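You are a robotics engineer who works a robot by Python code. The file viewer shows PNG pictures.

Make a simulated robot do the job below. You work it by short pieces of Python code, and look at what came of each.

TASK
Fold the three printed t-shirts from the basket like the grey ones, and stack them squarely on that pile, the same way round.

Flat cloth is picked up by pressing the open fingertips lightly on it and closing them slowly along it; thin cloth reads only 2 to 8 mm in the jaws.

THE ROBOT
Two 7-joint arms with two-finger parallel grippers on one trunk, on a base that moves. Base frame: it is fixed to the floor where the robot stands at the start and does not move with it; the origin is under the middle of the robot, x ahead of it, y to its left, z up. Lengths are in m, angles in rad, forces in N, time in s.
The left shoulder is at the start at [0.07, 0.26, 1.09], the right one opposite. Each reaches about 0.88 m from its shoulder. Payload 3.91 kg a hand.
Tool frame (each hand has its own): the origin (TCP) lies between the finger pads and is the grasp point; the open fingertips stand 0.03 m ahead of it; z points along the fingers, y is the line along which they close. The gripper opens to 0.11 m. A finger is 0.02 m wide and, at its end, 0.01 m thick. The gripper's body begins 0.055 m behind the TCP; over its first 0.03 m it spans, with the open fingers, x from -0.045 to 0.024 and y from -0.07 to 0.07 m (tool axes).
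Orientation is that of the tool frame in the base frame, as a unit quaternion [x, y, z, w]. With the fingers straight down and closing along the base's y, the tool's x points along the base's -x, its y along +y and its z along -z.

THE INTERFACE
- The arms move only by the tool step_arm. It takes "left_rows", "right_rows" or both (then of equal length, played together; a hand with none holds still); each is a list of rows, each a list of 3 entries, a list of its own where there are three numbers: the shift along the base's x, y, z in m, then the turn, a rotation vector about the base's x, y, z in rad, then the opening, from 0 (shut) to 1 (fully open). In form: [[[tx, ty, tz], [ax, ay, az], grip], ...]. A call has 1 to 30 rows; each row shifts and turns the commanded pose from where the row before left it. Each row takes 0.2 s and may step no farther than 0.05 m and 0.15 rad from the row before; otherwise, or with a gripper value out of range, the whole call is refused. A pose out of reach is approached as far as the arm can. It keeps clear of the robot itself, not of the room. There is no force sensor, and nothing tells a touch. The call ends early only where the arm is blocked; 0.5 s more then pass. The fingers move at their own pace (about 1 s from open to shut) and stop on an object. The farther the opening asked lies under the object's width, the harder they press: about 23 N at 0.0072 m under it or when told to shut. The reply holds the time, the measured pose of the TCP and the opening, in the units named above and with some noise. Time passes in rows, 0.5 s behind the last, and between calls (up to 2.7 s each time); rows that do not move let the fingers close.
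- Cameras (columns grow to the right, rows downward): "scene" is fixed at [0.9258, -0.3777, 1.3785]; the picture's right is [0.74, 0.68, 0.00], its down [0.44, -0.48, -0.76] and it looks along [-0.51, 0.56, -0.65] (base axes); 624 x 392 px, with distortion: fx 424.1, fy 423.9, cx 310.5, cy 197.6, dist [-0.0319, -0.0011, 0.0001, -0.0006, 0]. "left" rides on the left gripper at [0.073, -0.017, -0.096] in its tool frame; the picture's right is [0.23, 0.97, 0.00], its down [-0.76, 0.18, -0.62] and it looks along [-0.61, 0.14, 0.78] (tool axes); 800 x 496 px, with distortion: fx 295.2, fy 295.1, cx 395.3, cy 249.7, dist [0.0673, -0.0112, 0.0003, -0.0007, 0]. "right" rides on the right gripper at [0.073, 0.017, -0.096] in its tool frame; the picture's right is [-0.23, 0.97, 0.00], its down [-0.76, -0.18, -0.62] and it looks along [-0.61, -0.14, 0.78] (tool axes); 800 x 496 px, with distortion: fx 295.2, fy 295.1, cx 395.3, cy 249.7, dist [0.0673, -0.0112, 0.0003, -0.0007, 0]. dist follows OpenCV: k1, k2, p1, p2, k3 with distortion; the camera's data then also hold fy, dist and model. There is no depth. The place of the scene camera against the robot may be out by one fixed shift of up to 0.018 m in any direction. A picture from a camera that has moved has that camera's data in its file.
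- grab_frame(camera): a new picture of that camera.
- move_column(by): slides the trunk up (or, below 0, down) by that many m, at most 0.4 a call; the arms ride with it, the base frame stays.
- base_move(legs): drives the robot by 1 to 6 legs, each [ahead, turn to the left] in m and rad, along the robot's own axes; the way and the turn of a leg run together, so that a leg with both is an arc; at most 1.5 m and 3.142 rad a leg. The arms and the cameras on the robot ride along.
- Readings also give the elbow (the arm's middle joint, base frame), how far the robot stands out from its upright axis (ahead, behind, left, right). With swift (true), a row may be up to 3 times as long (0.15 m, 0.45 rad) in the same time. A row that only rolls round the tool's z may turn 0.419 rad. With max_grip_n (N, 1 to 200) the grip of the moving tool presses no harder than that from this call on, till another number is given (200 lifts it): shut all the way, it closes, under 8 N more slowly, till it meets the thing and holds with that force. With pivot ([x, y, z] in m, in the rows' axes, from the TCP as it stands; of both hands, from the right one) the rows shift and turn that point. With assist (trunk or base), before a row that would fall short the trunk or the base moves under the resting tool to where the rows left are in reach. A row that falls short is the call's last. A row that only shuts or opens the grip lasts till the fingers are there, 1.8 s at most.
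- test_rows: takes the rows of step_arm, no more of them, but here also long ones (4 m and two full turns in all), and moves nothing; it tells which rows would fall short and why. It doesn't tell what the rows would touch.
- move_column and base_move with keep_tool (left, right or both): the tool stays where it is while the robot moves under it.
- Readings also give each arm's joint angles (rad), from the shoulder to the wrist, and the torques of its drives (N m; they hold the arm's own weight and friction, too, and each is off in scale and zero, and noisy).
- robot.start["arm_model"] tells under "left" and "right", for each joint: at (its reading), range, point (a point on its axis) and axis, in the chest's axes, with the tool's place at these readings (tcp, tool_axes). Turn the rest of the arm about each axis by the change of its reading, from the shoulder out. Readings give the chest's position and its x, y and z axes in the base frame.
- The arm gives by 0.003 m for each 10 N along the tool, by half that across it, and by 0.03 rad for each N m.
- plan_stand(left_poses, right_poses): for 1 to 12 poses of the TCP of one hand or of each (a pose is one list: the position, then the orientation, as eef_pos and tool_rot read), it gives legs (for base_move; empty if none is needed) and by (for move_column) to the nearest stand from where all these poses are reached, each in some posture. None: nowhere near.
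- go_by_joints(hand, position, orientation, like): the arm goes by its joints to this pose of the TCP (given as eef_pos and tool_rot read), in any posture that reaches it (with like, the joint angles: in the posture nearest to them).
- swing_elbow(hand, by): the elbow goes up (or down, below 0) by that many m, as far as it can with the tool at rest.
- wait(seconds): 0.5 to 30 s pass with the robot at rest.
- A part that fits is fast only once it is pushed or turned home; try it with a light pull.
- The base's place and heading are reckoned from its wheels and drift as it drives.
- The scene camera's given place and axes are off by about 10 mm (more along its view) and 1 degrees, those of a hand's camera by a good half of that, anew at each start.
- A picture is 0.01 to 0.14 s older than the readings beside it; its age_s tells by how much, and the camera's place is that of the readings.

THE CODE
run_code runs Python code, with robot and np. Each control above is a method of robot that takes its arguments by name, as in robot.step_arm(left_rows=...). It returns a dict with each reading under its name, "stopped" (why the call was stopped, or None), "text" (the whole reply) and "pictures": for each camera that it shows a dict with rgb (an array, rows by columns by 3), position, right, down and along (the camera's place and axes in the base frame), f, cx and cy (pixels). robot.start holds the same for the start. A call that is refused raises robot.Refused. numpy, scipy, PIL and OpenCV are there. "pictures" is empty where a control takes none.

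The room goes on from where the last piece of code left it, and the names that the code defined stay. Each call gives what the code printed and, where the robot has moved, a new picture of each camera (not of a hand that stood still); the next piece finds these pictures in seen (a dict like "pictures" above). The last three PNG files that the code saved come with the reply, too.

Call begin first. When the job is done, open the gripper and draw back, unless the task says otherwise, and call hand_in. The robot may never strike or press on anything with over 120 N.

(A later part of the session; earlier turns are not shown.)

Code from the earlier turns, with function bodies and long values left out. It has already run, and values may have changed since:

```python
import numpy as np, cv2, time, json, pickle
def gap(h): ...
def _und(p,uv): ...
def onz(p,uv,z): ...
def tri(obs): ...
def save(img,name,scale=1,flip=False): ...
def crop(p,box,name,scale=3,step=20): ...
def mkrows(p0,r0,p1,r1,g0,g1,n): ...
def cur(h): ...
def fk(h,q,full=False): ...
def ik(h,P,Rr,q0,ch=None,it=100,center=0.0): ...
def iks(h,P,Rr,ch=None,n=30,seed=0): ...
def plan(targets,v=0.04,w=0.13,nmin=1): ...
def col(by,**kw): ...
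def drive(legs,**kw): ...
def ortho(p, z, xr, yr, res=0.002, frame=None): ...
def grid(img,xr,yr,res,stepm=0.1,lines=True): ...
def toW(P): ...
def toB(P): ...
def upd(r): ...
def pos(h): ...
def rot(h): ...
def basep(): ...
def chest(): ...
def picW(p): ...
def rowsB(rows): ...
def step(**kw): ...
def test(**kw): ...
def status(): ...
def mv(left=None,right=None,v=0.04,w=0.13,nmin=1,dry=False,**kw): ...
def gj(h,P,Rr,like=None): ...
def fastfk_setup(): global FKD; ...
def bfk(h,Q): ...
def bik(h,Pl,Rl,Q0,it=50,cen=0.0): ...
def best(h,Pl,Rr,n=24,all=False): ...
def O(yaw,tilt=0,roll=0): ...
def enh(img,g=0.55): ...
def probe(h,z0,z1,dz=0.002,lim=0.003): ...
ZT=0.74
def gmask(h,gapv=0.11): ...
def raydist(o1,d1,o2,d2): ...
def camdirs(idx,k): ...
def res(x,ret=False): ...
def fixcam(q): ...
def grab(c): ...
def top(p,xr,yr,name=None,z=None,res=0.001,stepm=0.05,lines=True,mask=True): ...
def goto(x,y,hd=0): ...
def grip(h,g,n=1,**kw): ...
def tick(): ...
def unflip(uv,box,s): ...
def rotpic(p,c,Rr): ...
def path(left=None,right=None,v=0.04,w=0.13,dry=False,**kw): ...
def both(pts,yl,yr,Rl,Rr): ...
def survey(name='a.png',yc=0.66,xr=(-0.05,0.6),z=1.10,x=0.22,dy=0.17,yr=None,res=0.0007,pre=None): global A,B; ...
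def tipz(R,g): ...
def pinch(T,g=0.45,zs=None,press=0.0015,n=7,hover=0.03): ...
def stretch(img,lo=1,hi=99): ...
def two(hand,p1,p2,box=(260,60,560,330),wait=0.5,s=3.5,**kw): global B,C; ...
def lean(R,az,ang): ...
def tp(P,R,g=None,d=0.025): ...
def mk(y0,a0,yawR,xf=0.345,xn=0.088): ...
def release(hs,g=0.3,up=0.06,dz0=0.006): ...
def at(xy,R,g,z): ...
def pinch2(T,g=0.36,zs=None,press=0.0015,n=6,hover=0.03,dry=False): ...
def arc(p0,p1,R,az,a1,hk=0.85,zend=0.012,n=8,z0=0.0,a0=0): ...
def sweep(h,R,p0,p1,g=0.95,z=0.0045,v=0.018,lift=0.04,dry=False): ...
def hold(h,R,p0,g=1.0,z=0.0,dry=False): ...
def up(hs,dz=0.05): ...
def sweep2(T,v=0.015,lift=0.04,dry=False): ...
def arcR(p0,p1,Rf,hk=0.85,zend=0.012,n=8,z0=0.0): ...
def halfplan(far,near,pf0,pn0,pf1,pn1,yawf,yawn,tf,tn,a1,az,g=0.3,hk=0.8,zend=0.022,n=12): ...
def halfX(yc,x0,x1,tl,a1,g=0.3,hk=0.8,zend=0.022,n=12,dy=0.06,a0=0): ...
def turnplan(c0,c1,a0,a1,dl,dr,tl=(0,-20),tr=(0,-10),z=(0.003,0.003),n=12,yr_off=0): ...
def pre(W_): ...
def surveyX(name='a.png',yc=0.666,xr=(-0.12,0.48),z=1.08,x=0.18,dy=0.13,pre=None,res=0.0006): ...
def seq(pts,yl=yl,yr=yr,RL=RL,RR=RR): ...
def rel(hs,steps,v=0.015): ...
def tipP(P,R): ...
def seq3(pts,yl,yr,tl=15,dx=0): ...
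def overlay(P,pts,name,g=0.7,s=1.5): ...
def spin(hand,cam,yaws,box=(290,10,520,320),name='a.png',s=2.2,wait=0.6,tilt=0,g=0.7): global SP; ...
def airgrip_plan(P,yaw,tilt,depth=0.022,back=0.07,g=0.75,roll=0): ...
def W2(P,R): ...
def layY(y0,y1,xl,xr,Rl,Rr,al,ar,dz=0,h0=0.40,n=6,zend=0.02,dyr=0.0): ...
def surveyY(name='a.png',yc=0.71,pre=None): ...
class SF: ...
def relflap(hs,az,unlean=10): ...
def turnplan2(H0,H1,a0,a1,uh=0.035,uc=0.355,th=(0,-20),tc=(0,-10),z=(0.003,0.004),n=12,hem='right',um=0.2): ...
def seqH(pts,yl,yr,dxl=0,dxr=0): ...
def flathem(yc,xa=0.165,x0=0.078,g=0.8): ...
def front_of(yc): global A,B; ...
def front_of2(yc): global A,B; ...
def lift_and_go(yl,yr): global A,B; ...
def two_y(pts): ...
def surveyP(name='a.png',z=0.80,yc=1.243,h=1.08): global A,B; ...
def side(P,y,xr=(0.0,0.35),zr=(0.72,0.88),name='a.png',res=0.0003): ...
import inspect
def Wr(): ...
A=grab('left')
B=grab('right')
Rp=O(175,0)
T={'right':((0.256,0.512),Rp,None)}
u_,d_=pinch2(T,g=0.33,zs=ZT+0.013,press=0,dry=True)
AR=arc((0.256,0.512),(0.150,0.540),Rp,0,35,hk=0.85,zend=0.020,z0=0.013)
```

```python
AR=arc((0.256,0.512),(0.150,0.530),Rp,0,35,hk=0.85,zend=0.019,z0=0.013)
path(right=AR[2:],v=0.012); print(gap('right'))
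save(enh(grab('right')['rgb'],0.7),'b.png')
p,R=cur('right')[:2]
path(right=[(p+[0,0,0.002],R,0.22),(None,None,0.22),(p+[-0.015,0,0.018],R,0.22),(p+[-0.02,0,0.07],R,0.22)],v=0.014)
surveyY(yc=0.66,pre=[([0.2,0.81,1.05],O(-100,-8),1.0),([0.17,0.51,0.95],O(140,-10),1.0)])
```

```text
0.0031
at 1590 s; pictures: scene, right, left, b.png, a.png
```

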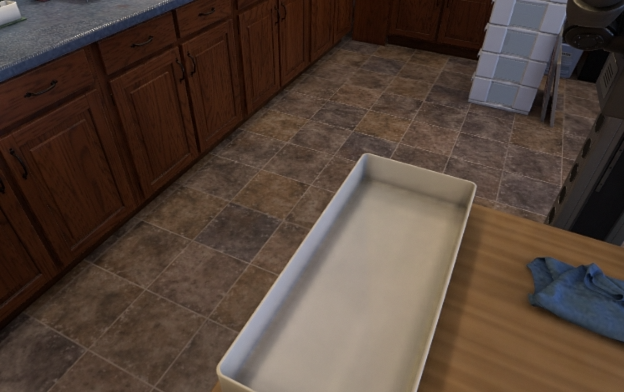

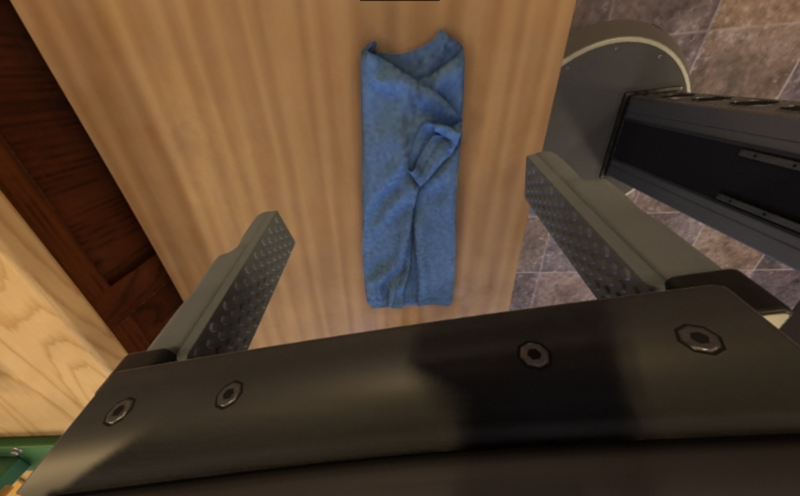

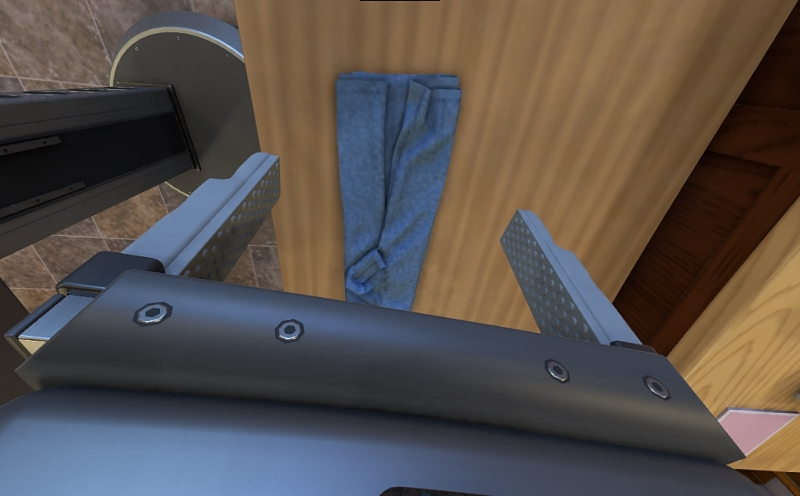

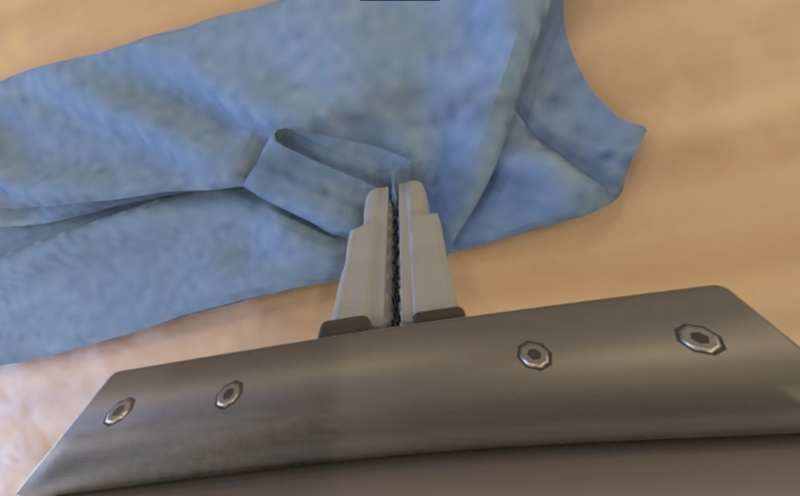

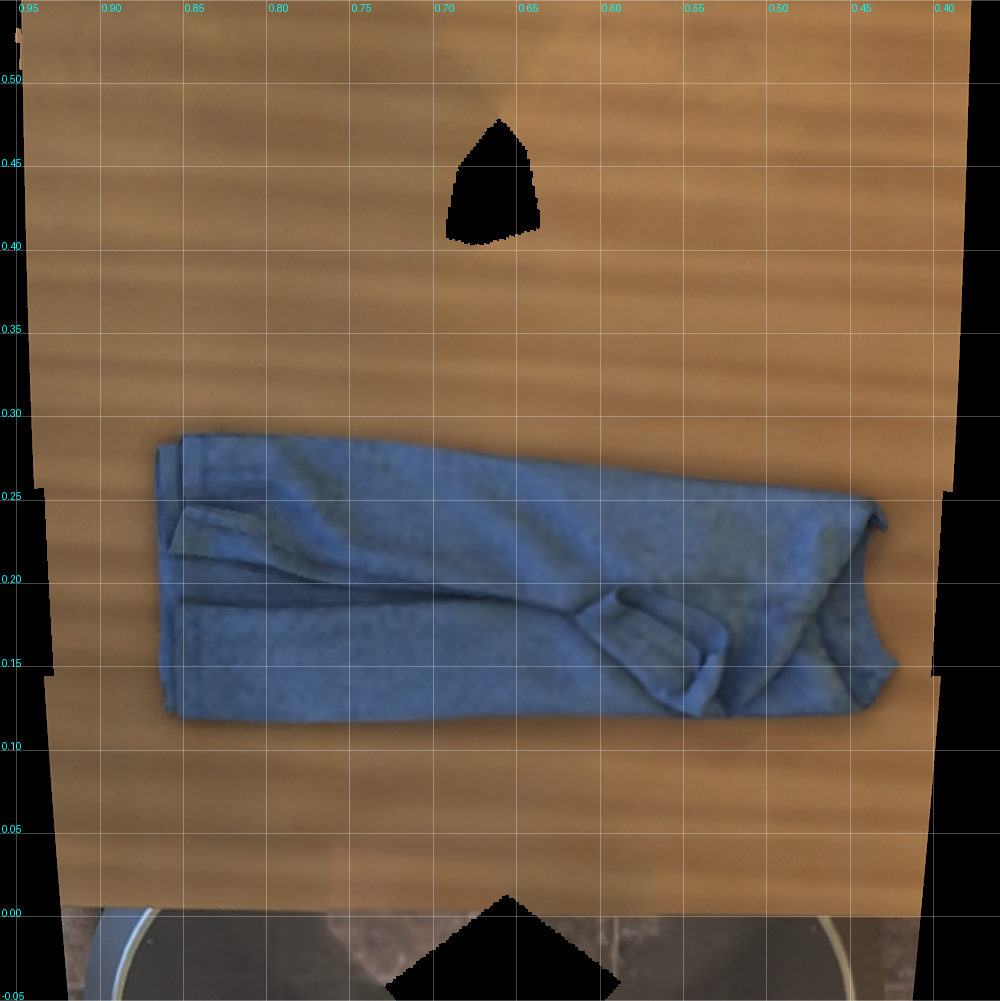

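```python
path(left=[([0.18,0.63,0.86],O(-110,10),1.0)],right=[([0.16,0.48,0.87],O(100,0),1.0)],v=0.048,w=0.145)
A=grab('left');B=grab('right')
save(np.hstack([enh(A['rgb'],0.7)[130:310,300:480],enh(B['rgb'],0.7)[130:310,300:480]]),'b.png',4.4)
top(B,(0.09,0.29),(0.42,0.65),'a.png',res=0.00025,z=ZT+0.02,stepm=0.02,lines=False);
```

```text
at 1592 s; pictures: scene, right, left, b.png, a.png
```

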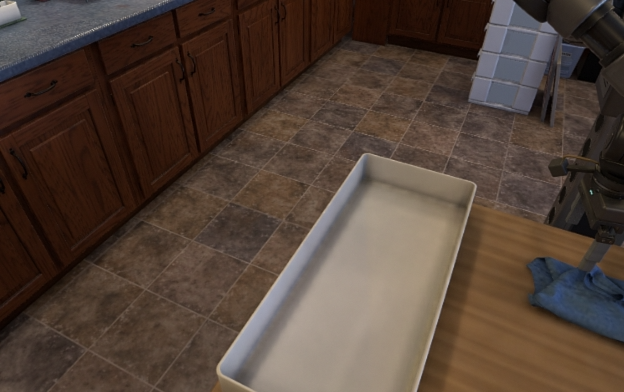

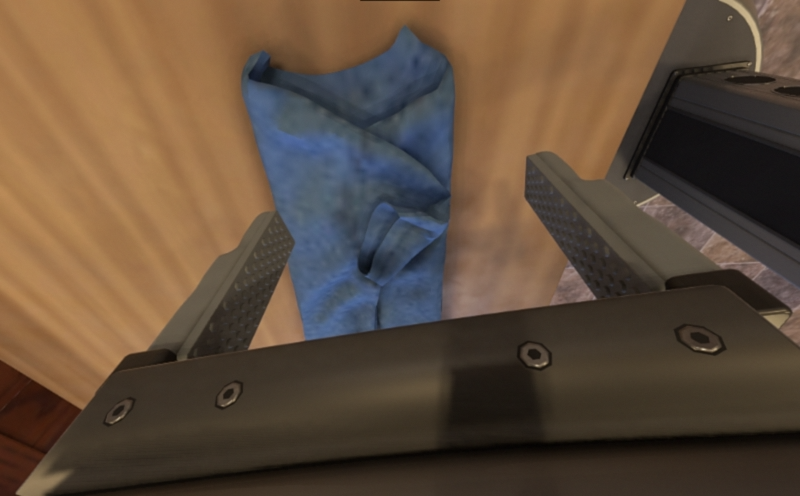

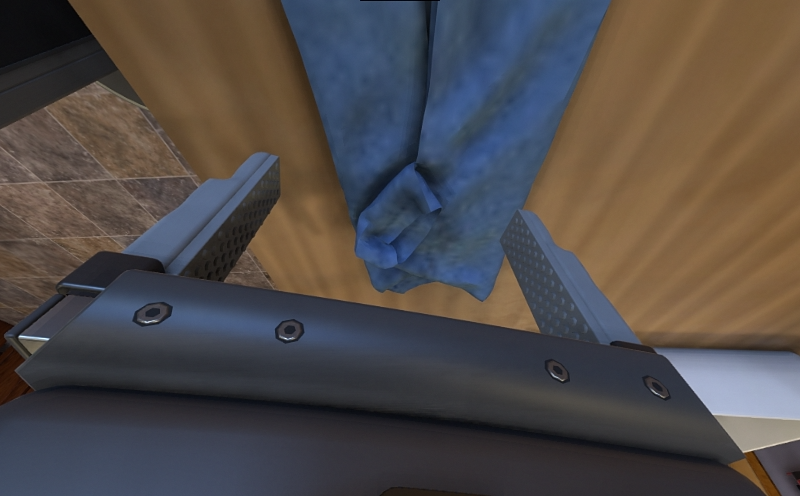

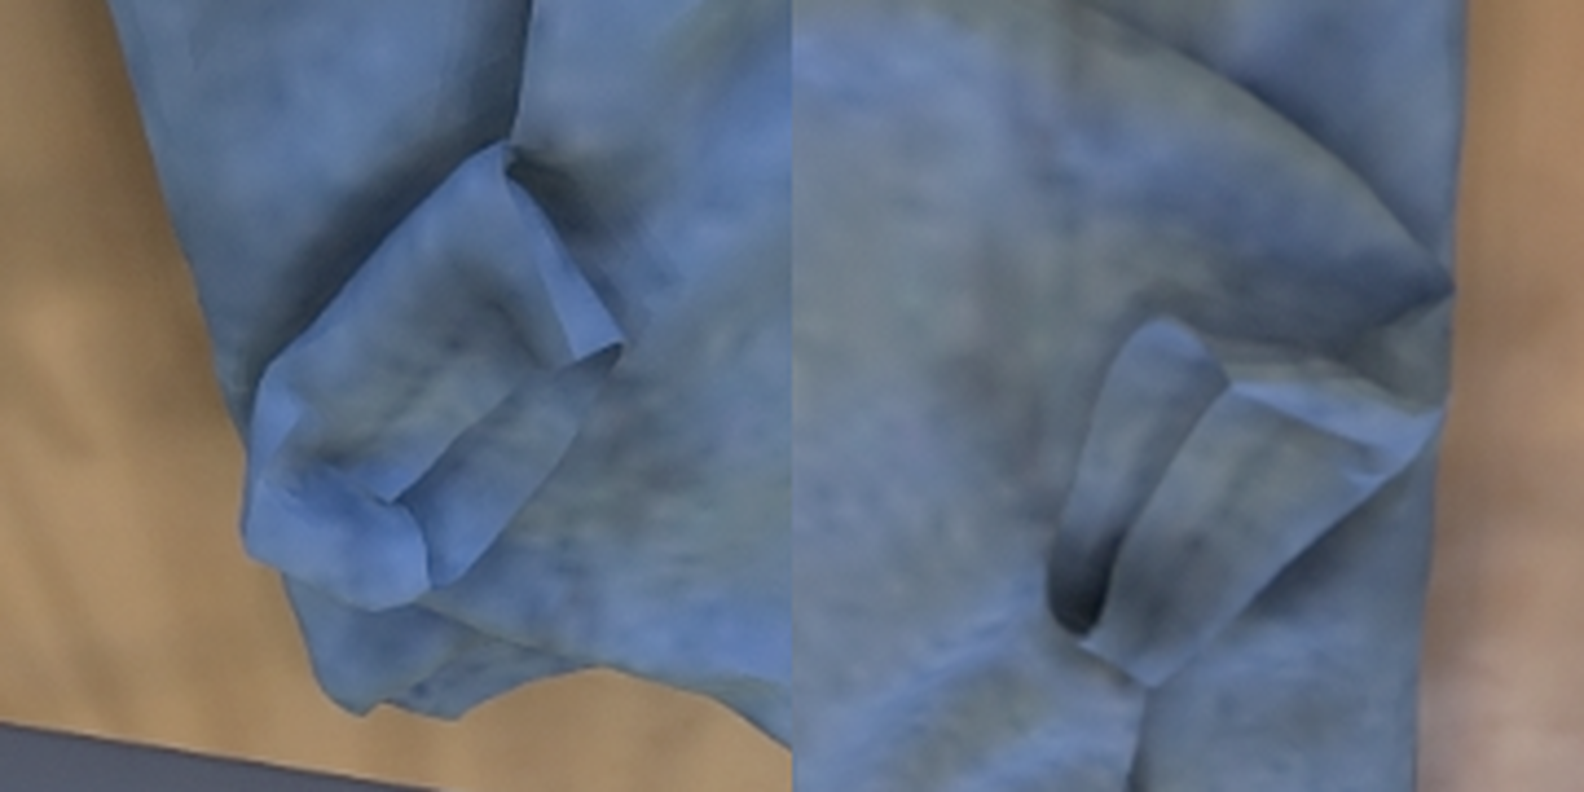

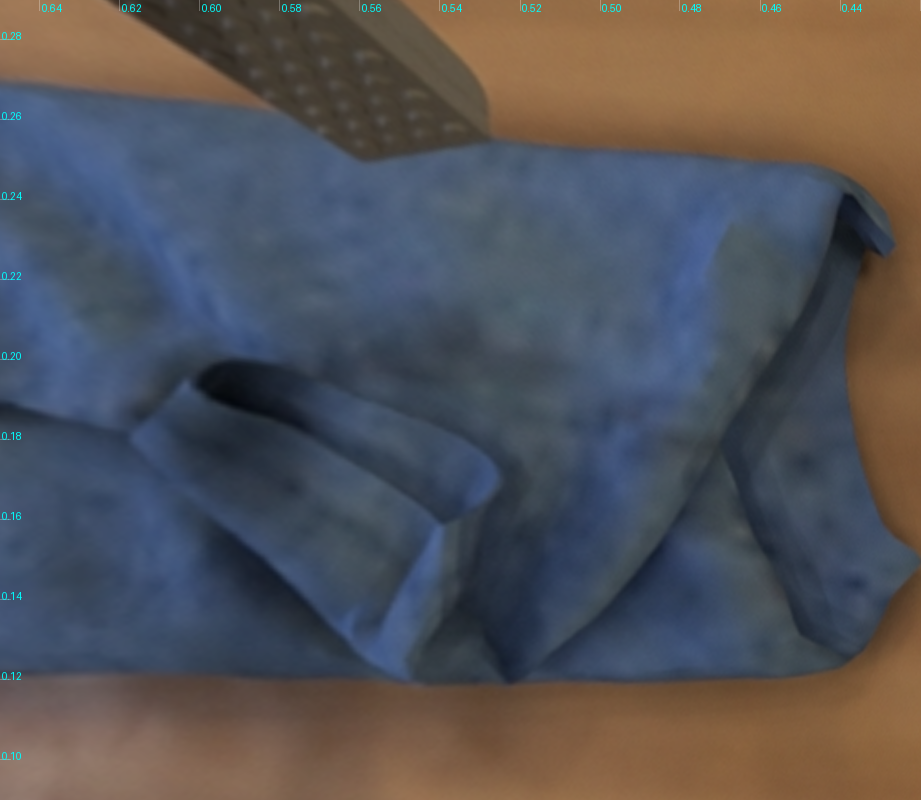

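```python
c1=tri([(A,(441,208)),(B,(366.6,274.3))]); c2=tri([(A,(388,243.6)),(B,(399.5,216.8))]); print(c1,c2)
Rp=O(68,0)
path(left=[([0.25,0.76,0.90],O(-100,12),1.0)],right=[([0.18,0.54,0.87],Rp,0.4)],v=0.048,w=0.145)
T={'right':((0.176,0.566),Rp,None)}
u_,d_=pinch2(T,g=0.42,zs=ZT+0.018,press=0,dry=True)
def cp(x,y,z,a): 
    R=lean(Rp,0,a); return (at((x,y),R,0,ZT+z),R)
UPP=[cp(0.18,0.565,0.04,0),cp(0.22,0.562,0.08,0),cp(0.29,0.56,0.112,0),cp(0.365,0.56,0.085,0)]
print(path(right=u_['right']+[(d_['right'],Rp)]+UPP,dry=True))
```

```text
(array([0.1929, 0.5811, 0.7816]), [0.0038, 0.0038]) (array([0.1551, 0.5339, 0.7698]), [0.0036, 0.0036])
11 rows; every row is in reach
True
at 1593 s; pictures: scene, right, left
```

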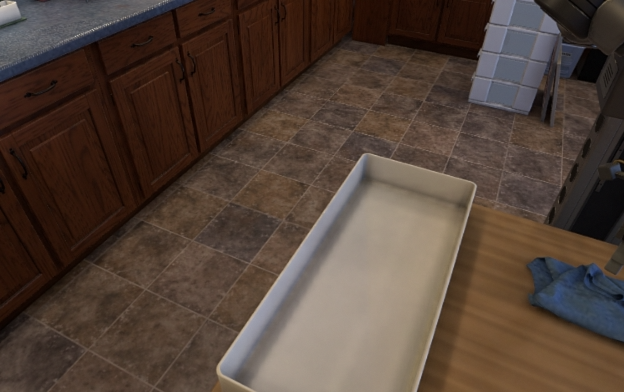

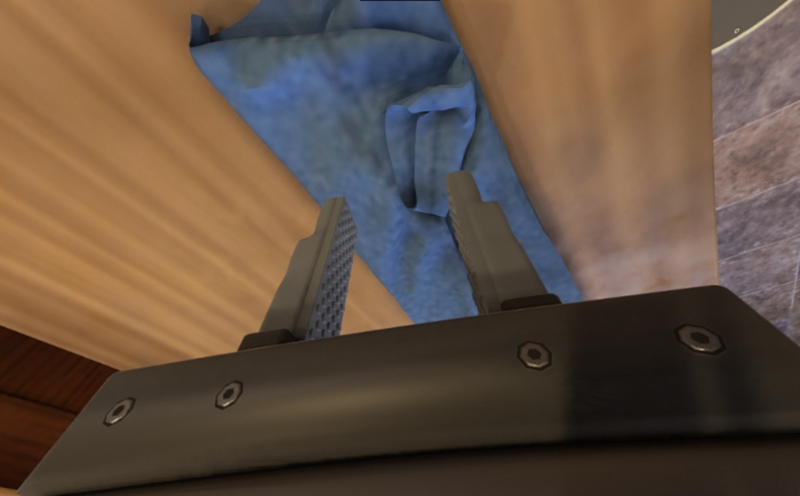

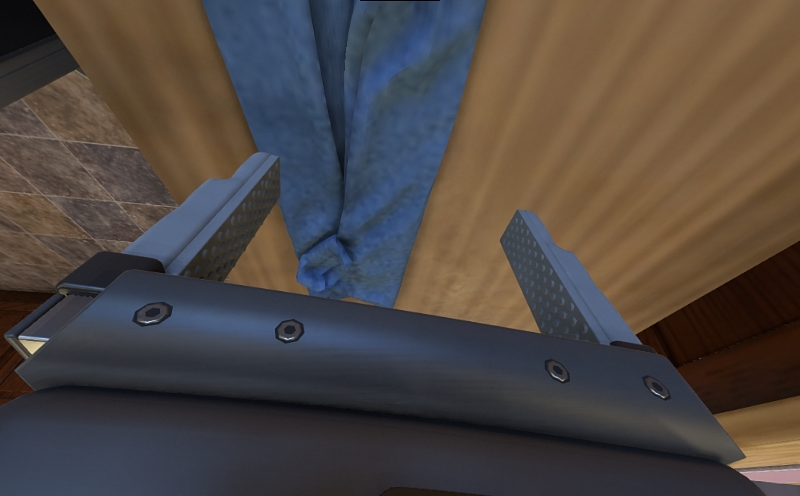

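```python
T={'right':((0.171,0.557),Rp,None)}
pinch2(T,g=0.48,zs=ZT+0.018,press=0,hover=0.025)
im0=enh(grab('right')['rgb'],0.7)
path(right=[cp(0.176,0.558,0.04,0),cp(0.21,0.558,0.075,0)],v=0.012); print(gap('right'))
path(left=[([0.25,0.74,0.88],O(-95,-8),1.0)],v=0.04)
save(np.hstack([im0,enh(grab('left')['rgb'],0.7)]),'a.png')
```

```text
{'right': array([0.    , 0.0016, 0.0014])}
gap {'right': 0.0048}
0.0048
at 1602 s; pictures: scene, right, left, a.png
```

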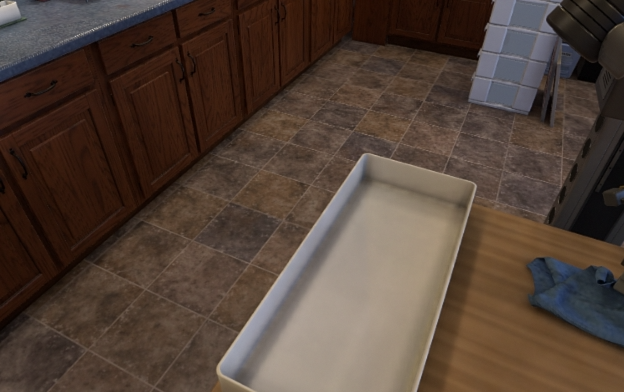

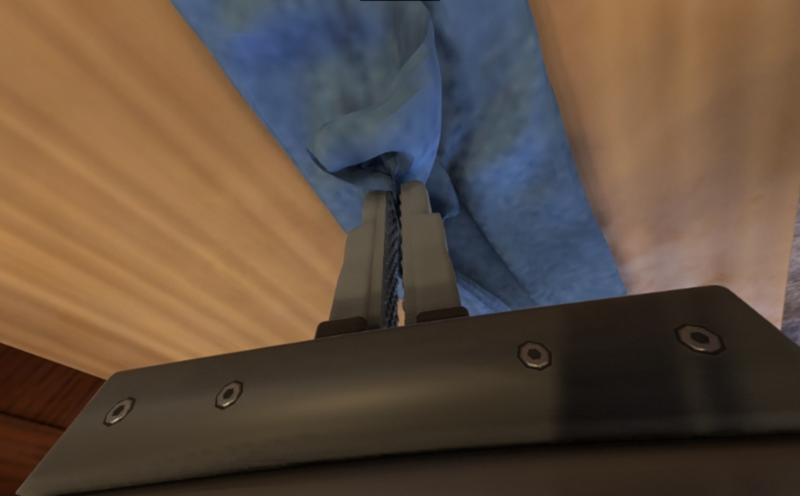

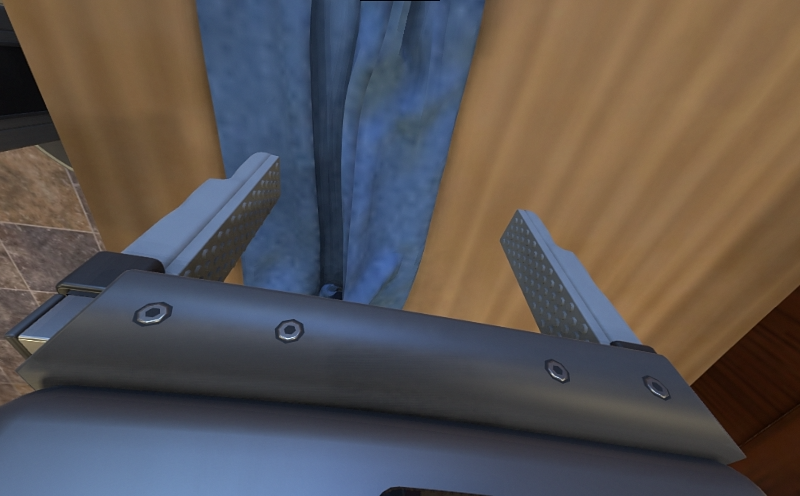

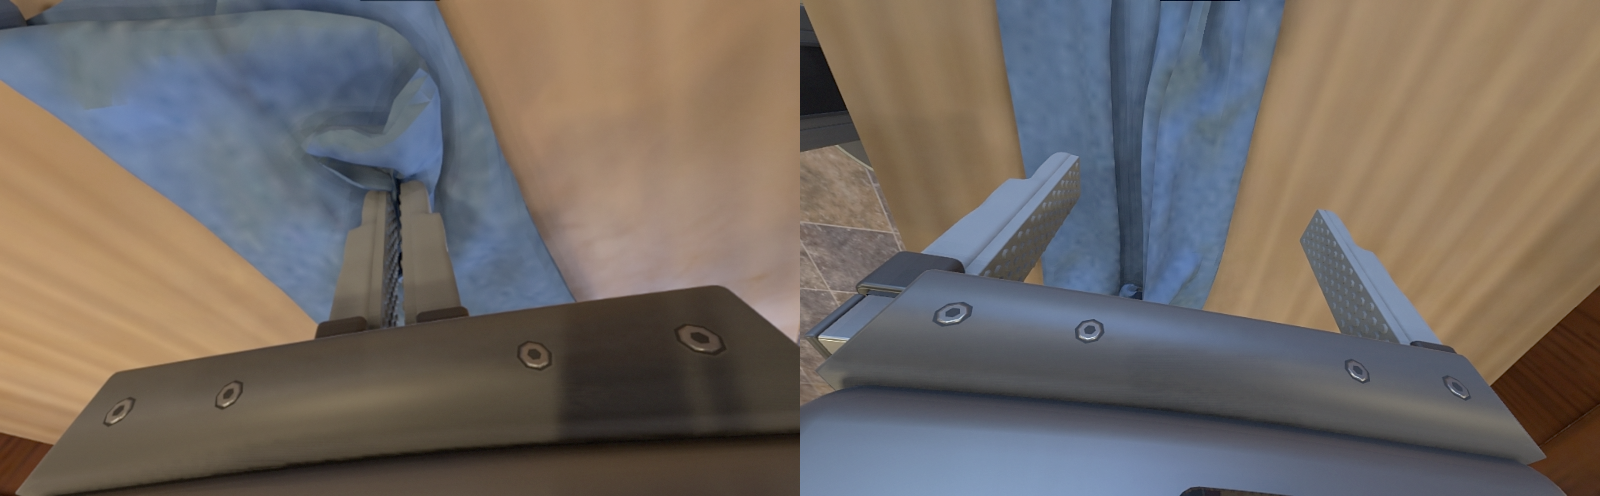

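```python
path(left=[([0.27,0.73,0.83],O(-92,38),1.0)],v=0.04)
im0=enh(grab('left')['rgb'],0.7)
path(right=[cp(0.25,0.558,0.10,0),cp(0.295,0.558,0.11,0)],v=0.012); print(gap('right'))
im1=enh(grab('left')['rgb'],0.7)
path(right=[cp(0.335,0.558,0.10,0),cp(0.37,0.558,0.075,0)],v=0.012); print(gap('right'))
im2=enh(grab('left')['rgb'],0.7)
save(np.hstack([i[0:330,200:620] for i in (im0,im1,im2)]),'a.png',1.4)
```

```text
0.0048
0.0048
at 1609 s; pictures: scene, right, left, a.png
```

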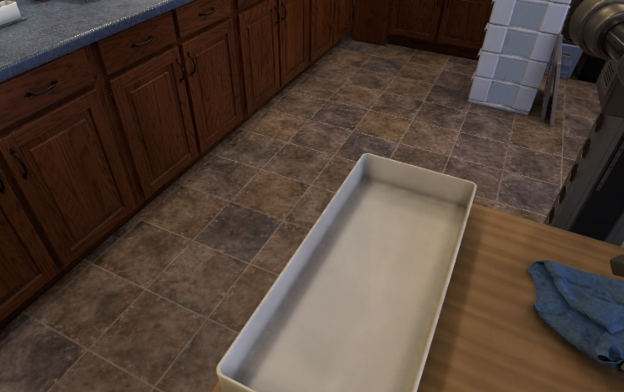

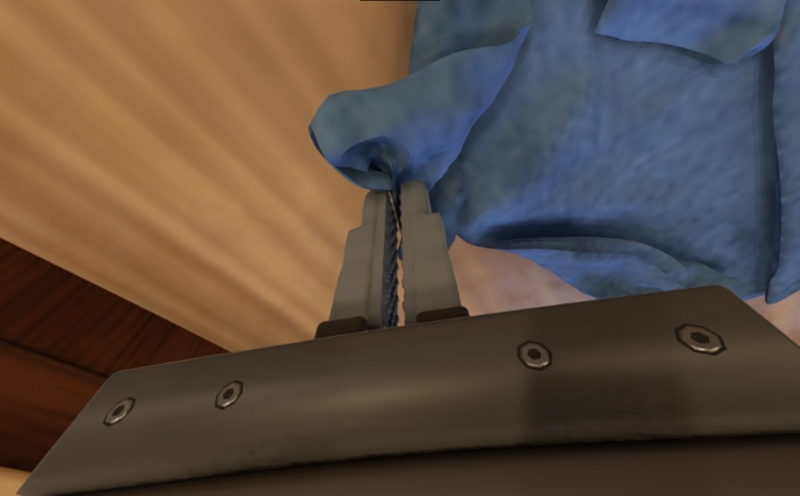

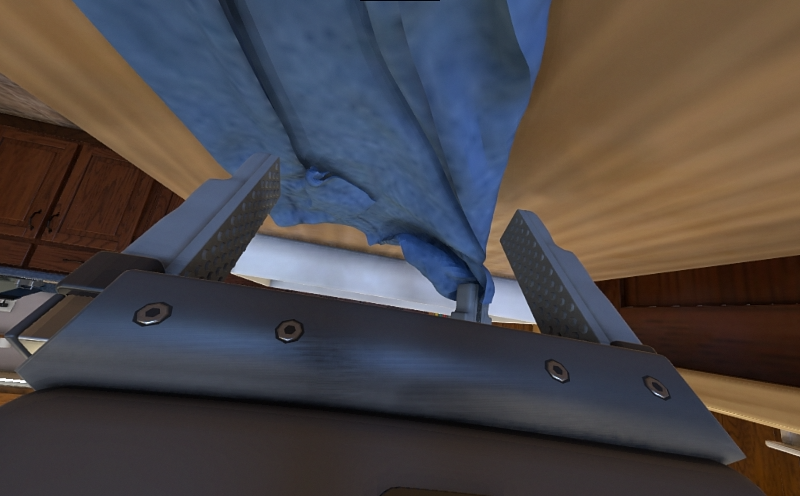

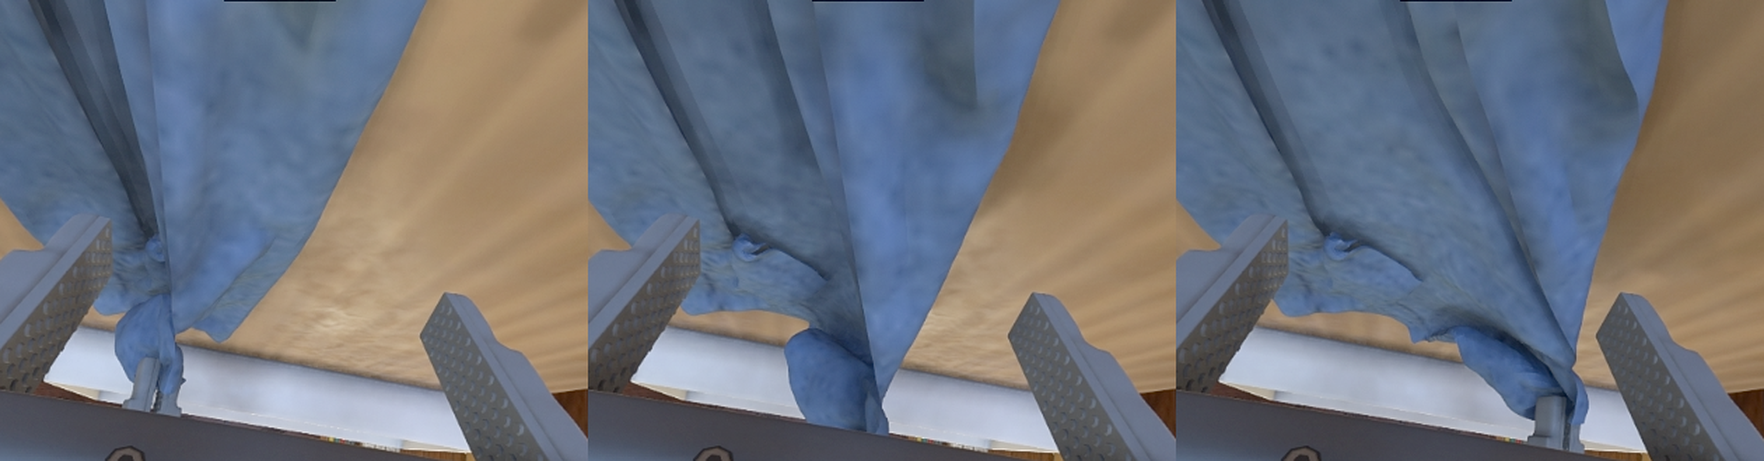

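```python
path(left=[([0.16,0.70,0.98],O(-95,0),1.0)],v=0.04)
A=grab('left'); top(A,(0.05,0.45),(0.38,0.90),'a.png',res=0.0005);
```

```text
at 1610 s; pictures: scene, left, a.png
```

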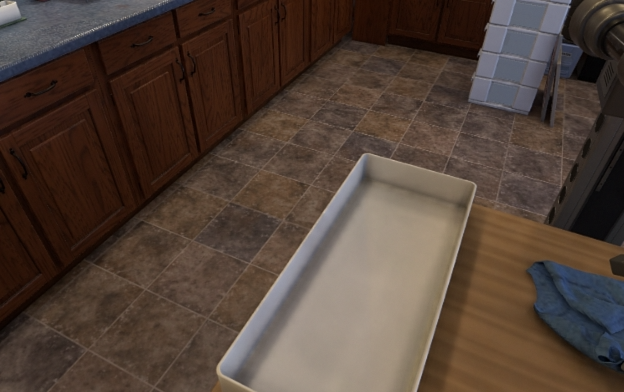

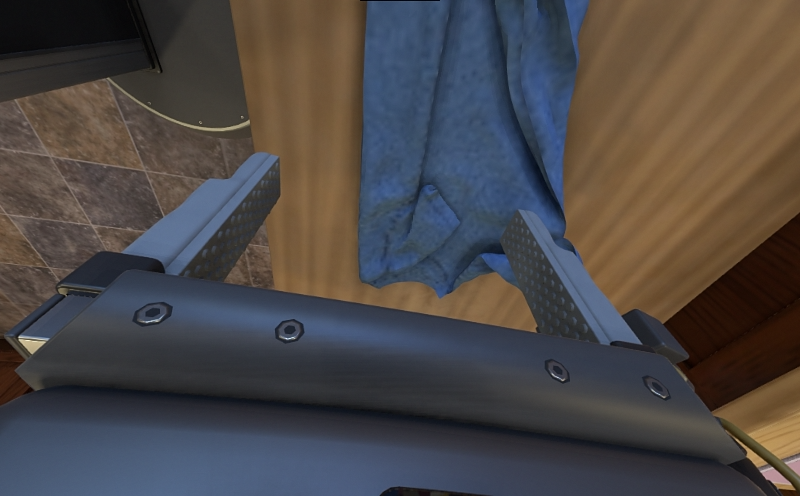

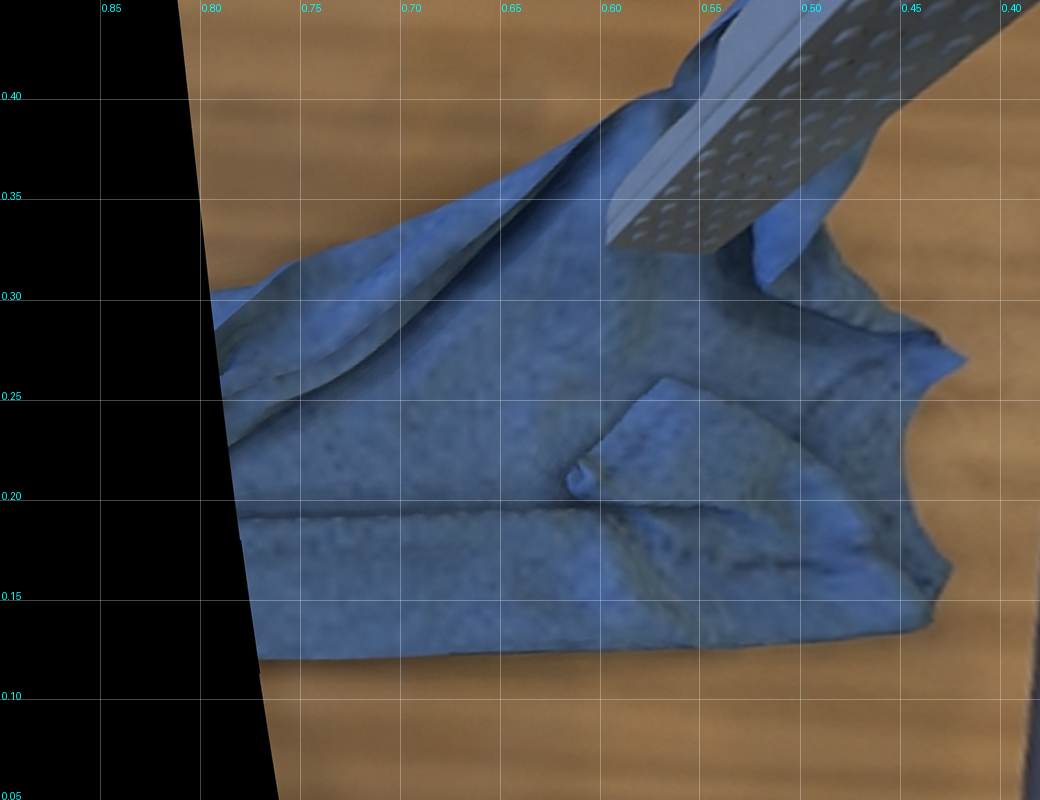

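```python
DN=[cp(0.335,0.556,0.09,5),cp(0.295,0.555,0.095,15),cp(0.25,0.553,0.083,28),cp(0.22,0.552,0.058,40),cp(0.205,0.552,0.028,48)]
path(left=[([0.30,0.74,0.98],O(-100,0),1.0)],v=0.04)
if path(right=DN,dry=True):
    path(right=DN,v=0.012); print(gap('right'))
    A=grab('left'); top(A,(0.05,0.45),(0.38,0.90),'a.png',res=0.0005,z=ZT+0.006);
```

```text
10 rows; every row is in reach
0.0039
at 1617 s; pictures: scene, right, left, a.png
```

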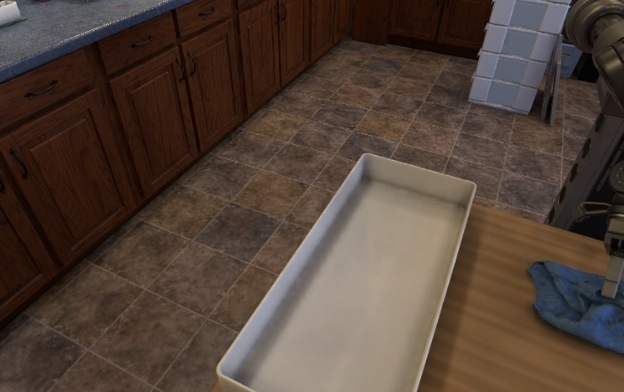

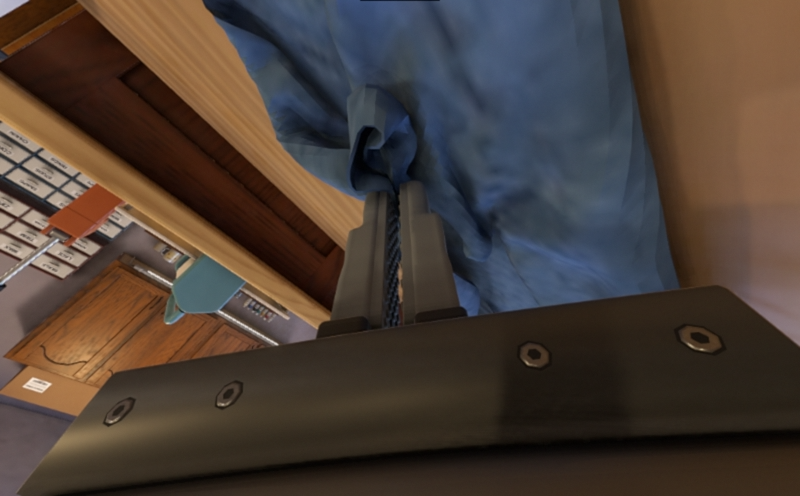

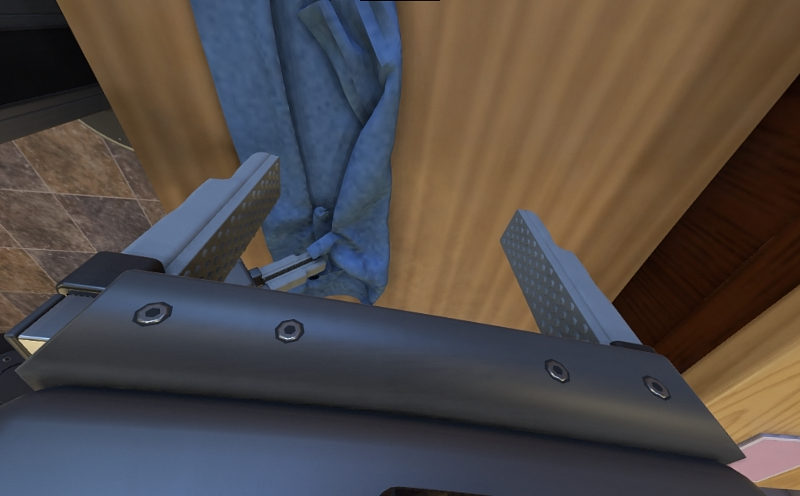

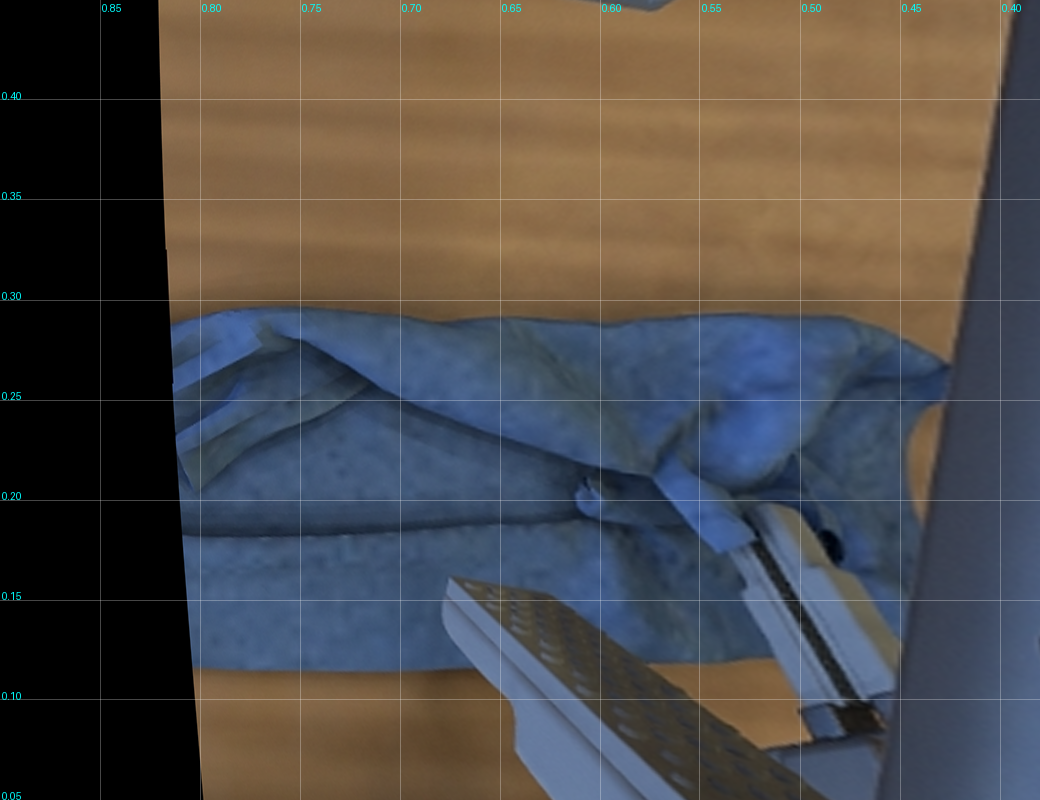

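```python
OUT=[cp(0.22,0.552,0.058,38),cp(0.25,0.553,0.083,28),cp(0.295,0.555,0.095,18),cp(0.345,0.555,0.085,12),cp(0.385,0.553,0.05,12),cp(0.40,0.552,0.012,14)]
if path(right=OUT,dry=True):
    path(right=OUT,v=0.014); print(gap('right'))
    p,R=cur('right')[:2]
    path(right=[(p+[0.002,0,0.002],R,0.22),(None,None,0.22),(p+[0.008,0,0.025],lean(R,0,4),0.22),(p+[0.0,0,0.07],lean(R,0,4),0.22)],v=0.014)
    surveyY(yc=0.66)
```

```text
12 rows; every row is in reach
0.0039
at 1627 s; pictures: scene, right, left, a.png
```

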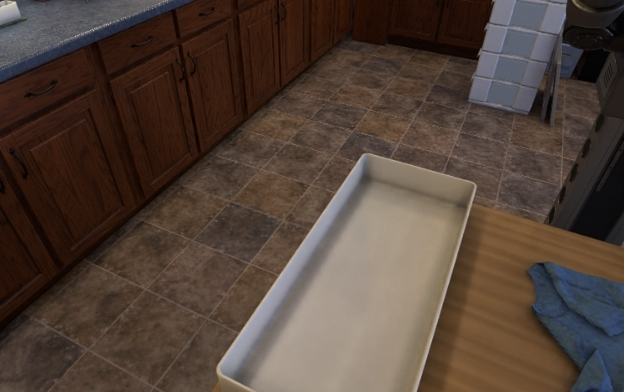

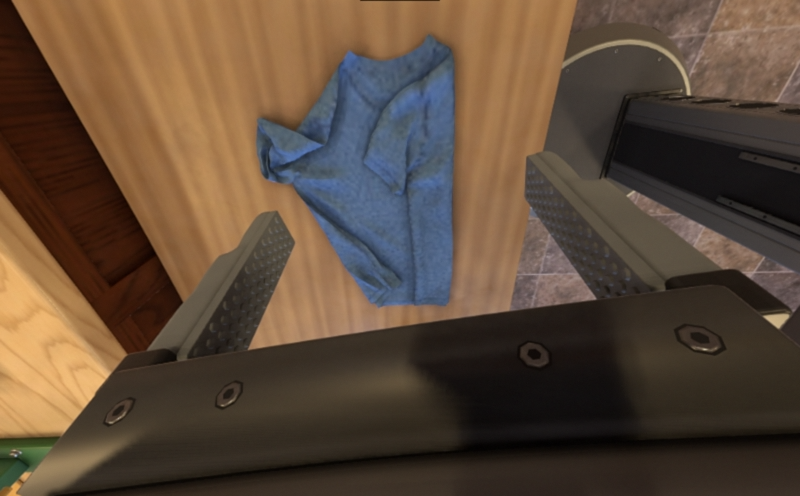

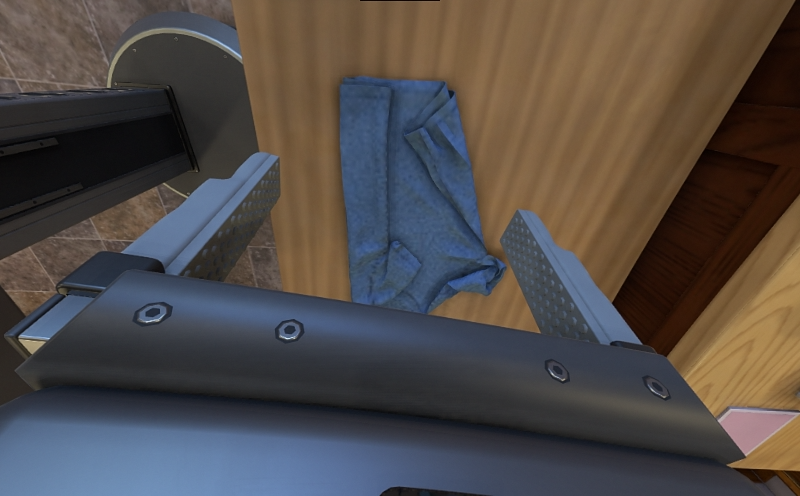

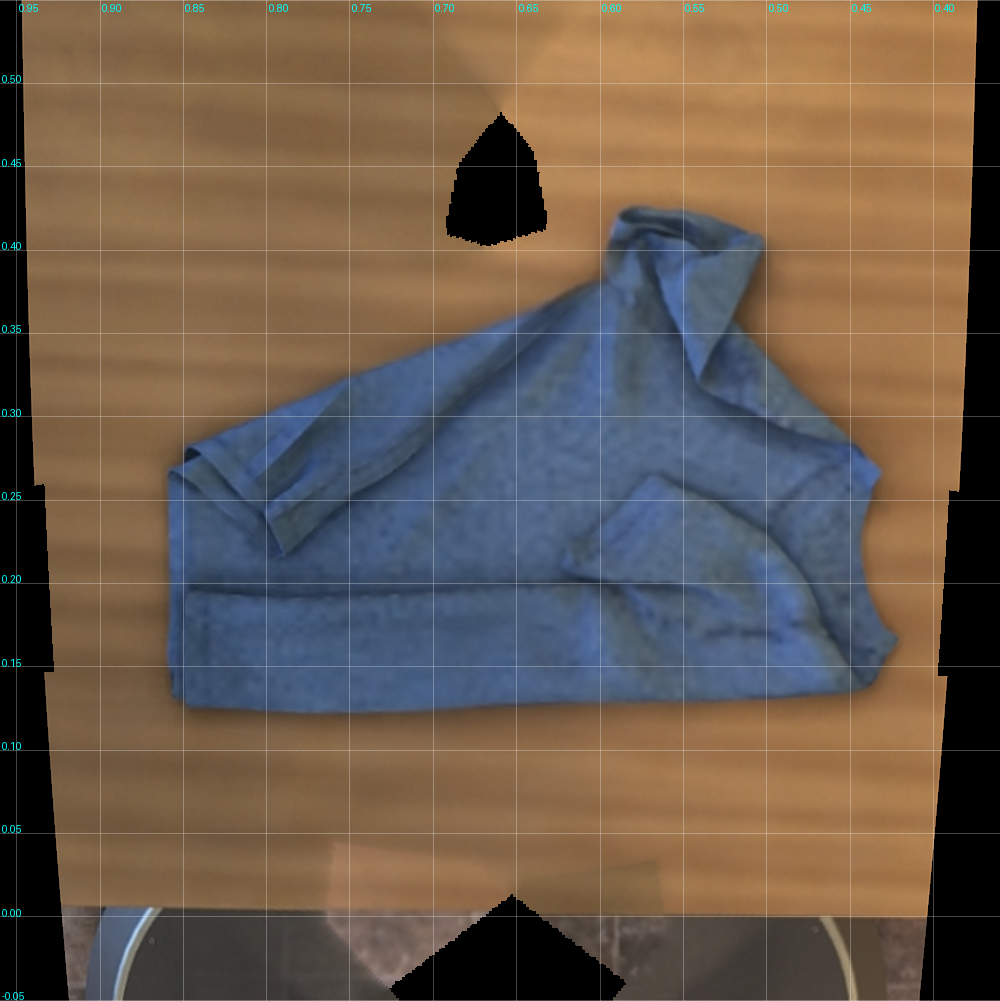

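```python
Rs=lean(O(-85,12),0,12)
a=hold('right',O(90,42),(0.17,0.70),g=0.3,z=0.004,dry=True); b=sweep('left',Rs,(0.216,0.768),(0.395,0.845),g=0,z=0.005,v=0.012,dry=True)
if a and b:
    hold('right',O(90,42),(0.17,0.70),g=0.3,z=0.004)
    sweep('left',Rs,(0.216,0.768),(0.395,0.845),g=0,z=0.005,v=0.012)
    up(['right'])
    path(left=[([0.25,0.78,0.90],O(-90,20),0.5)],right=[([0.22,0.55,0.88],O(85,15),0.0)],v=0.048,w=0.145)
    Rs=lean(O(80,12),0,28)
    a=hold('left',O(-90,38),(0.25,0.655),g=0.5,z=0.002,dry=True); b=sweep('right',Rs,(0.288,0.545),(0.465,0.505),g=0,z=0.005,v=0.012,dry=True)
    if a and b:
        hold('left',O(-90,38),(0.25,0.655),g=0.5,z=0.002)
        sweep('right',Rs,(0.288,0.545),(0.465,0.505),g=0,z=0.005,v=0.012)
        up(['left'])
    surveyY(yc=0.66)
```

```text
11 rows; every row is in reach
29 rows; every row is in reach
7 rows; every row is in reach
26 rows; every row is in reach
at 1650 s; pictures: scene, a.png
```

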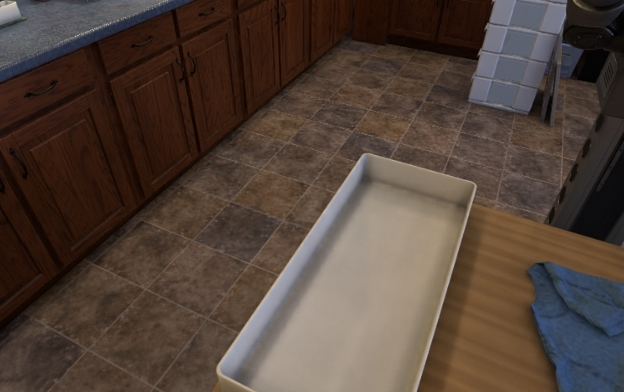

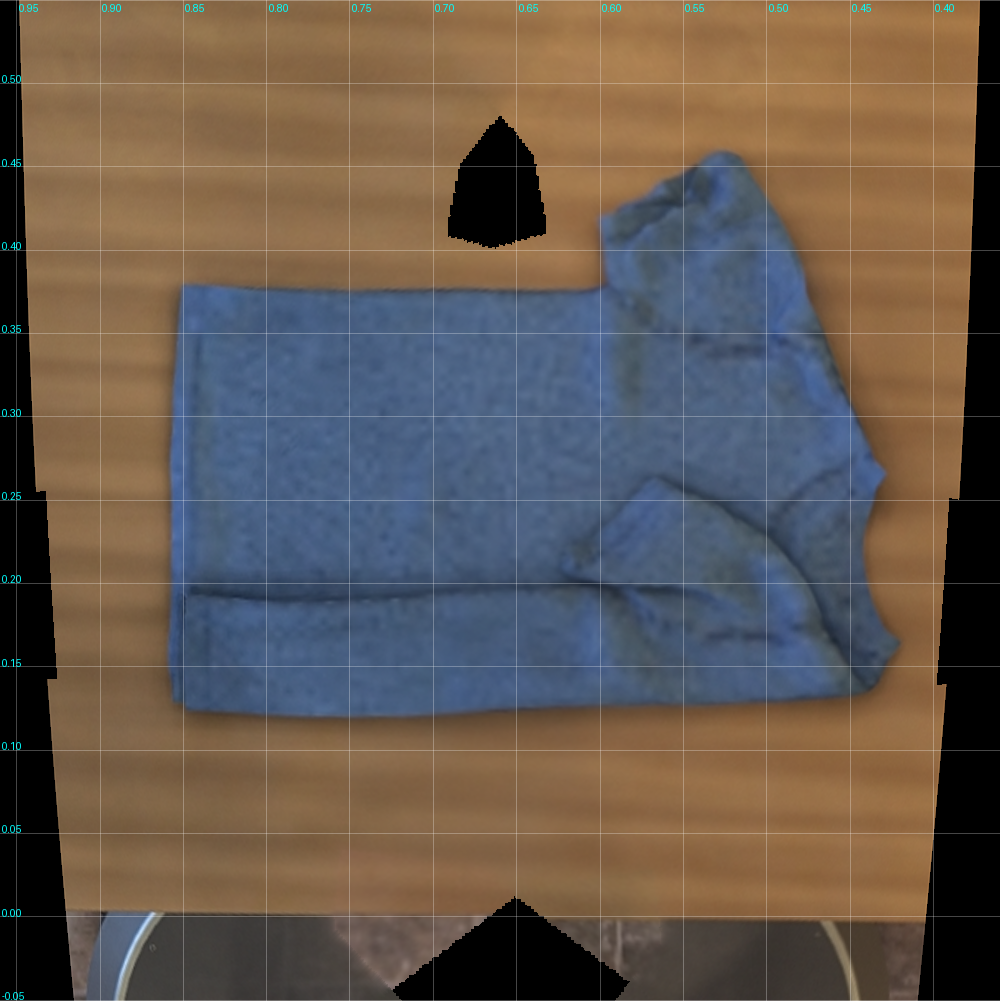

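```python
Ra=O(-180,-10); Rb_=O(180,-10)
def slideplan(xy,R,d,z,g=1.0):
    a=at(xy,R,g,ZT+z); d=np.array([d[0],d[1],0])
    return [(a+[0,0,0.07],R,g),(a+[0,0,0.018],R,g),(a,R,g),(a+d,R,g),(a+d+[0,0,0.05],R,g)]
SL=[([0.18,0.80,0.95],O(-140,-10),1.0)]+slideplan((0.158,0.775),Ra,(-0.065,0),0.003,0.9)
SR=[([0.18,0.52,0.95],O(140,-10),1.0)]+slideplan((0.162,0.535),Rb_,(-0.065,0),0.003,0.9)
if path(left=SL,right=SR,dry=True):
    path(left=SL,right=SR,v=[0.048,0.048,0.025,0.007,0.012,0.025],w=0.145)
    surveyY(yc=0.66,pre=[([0.15,0.81,0.95],O(-140,-10),1.0),([0.15,0.51,0.95],O(140,-10),1.0)])
```

```text
19 rows; every row is in reach
at 1659 s; pictures: scene, a.png
```

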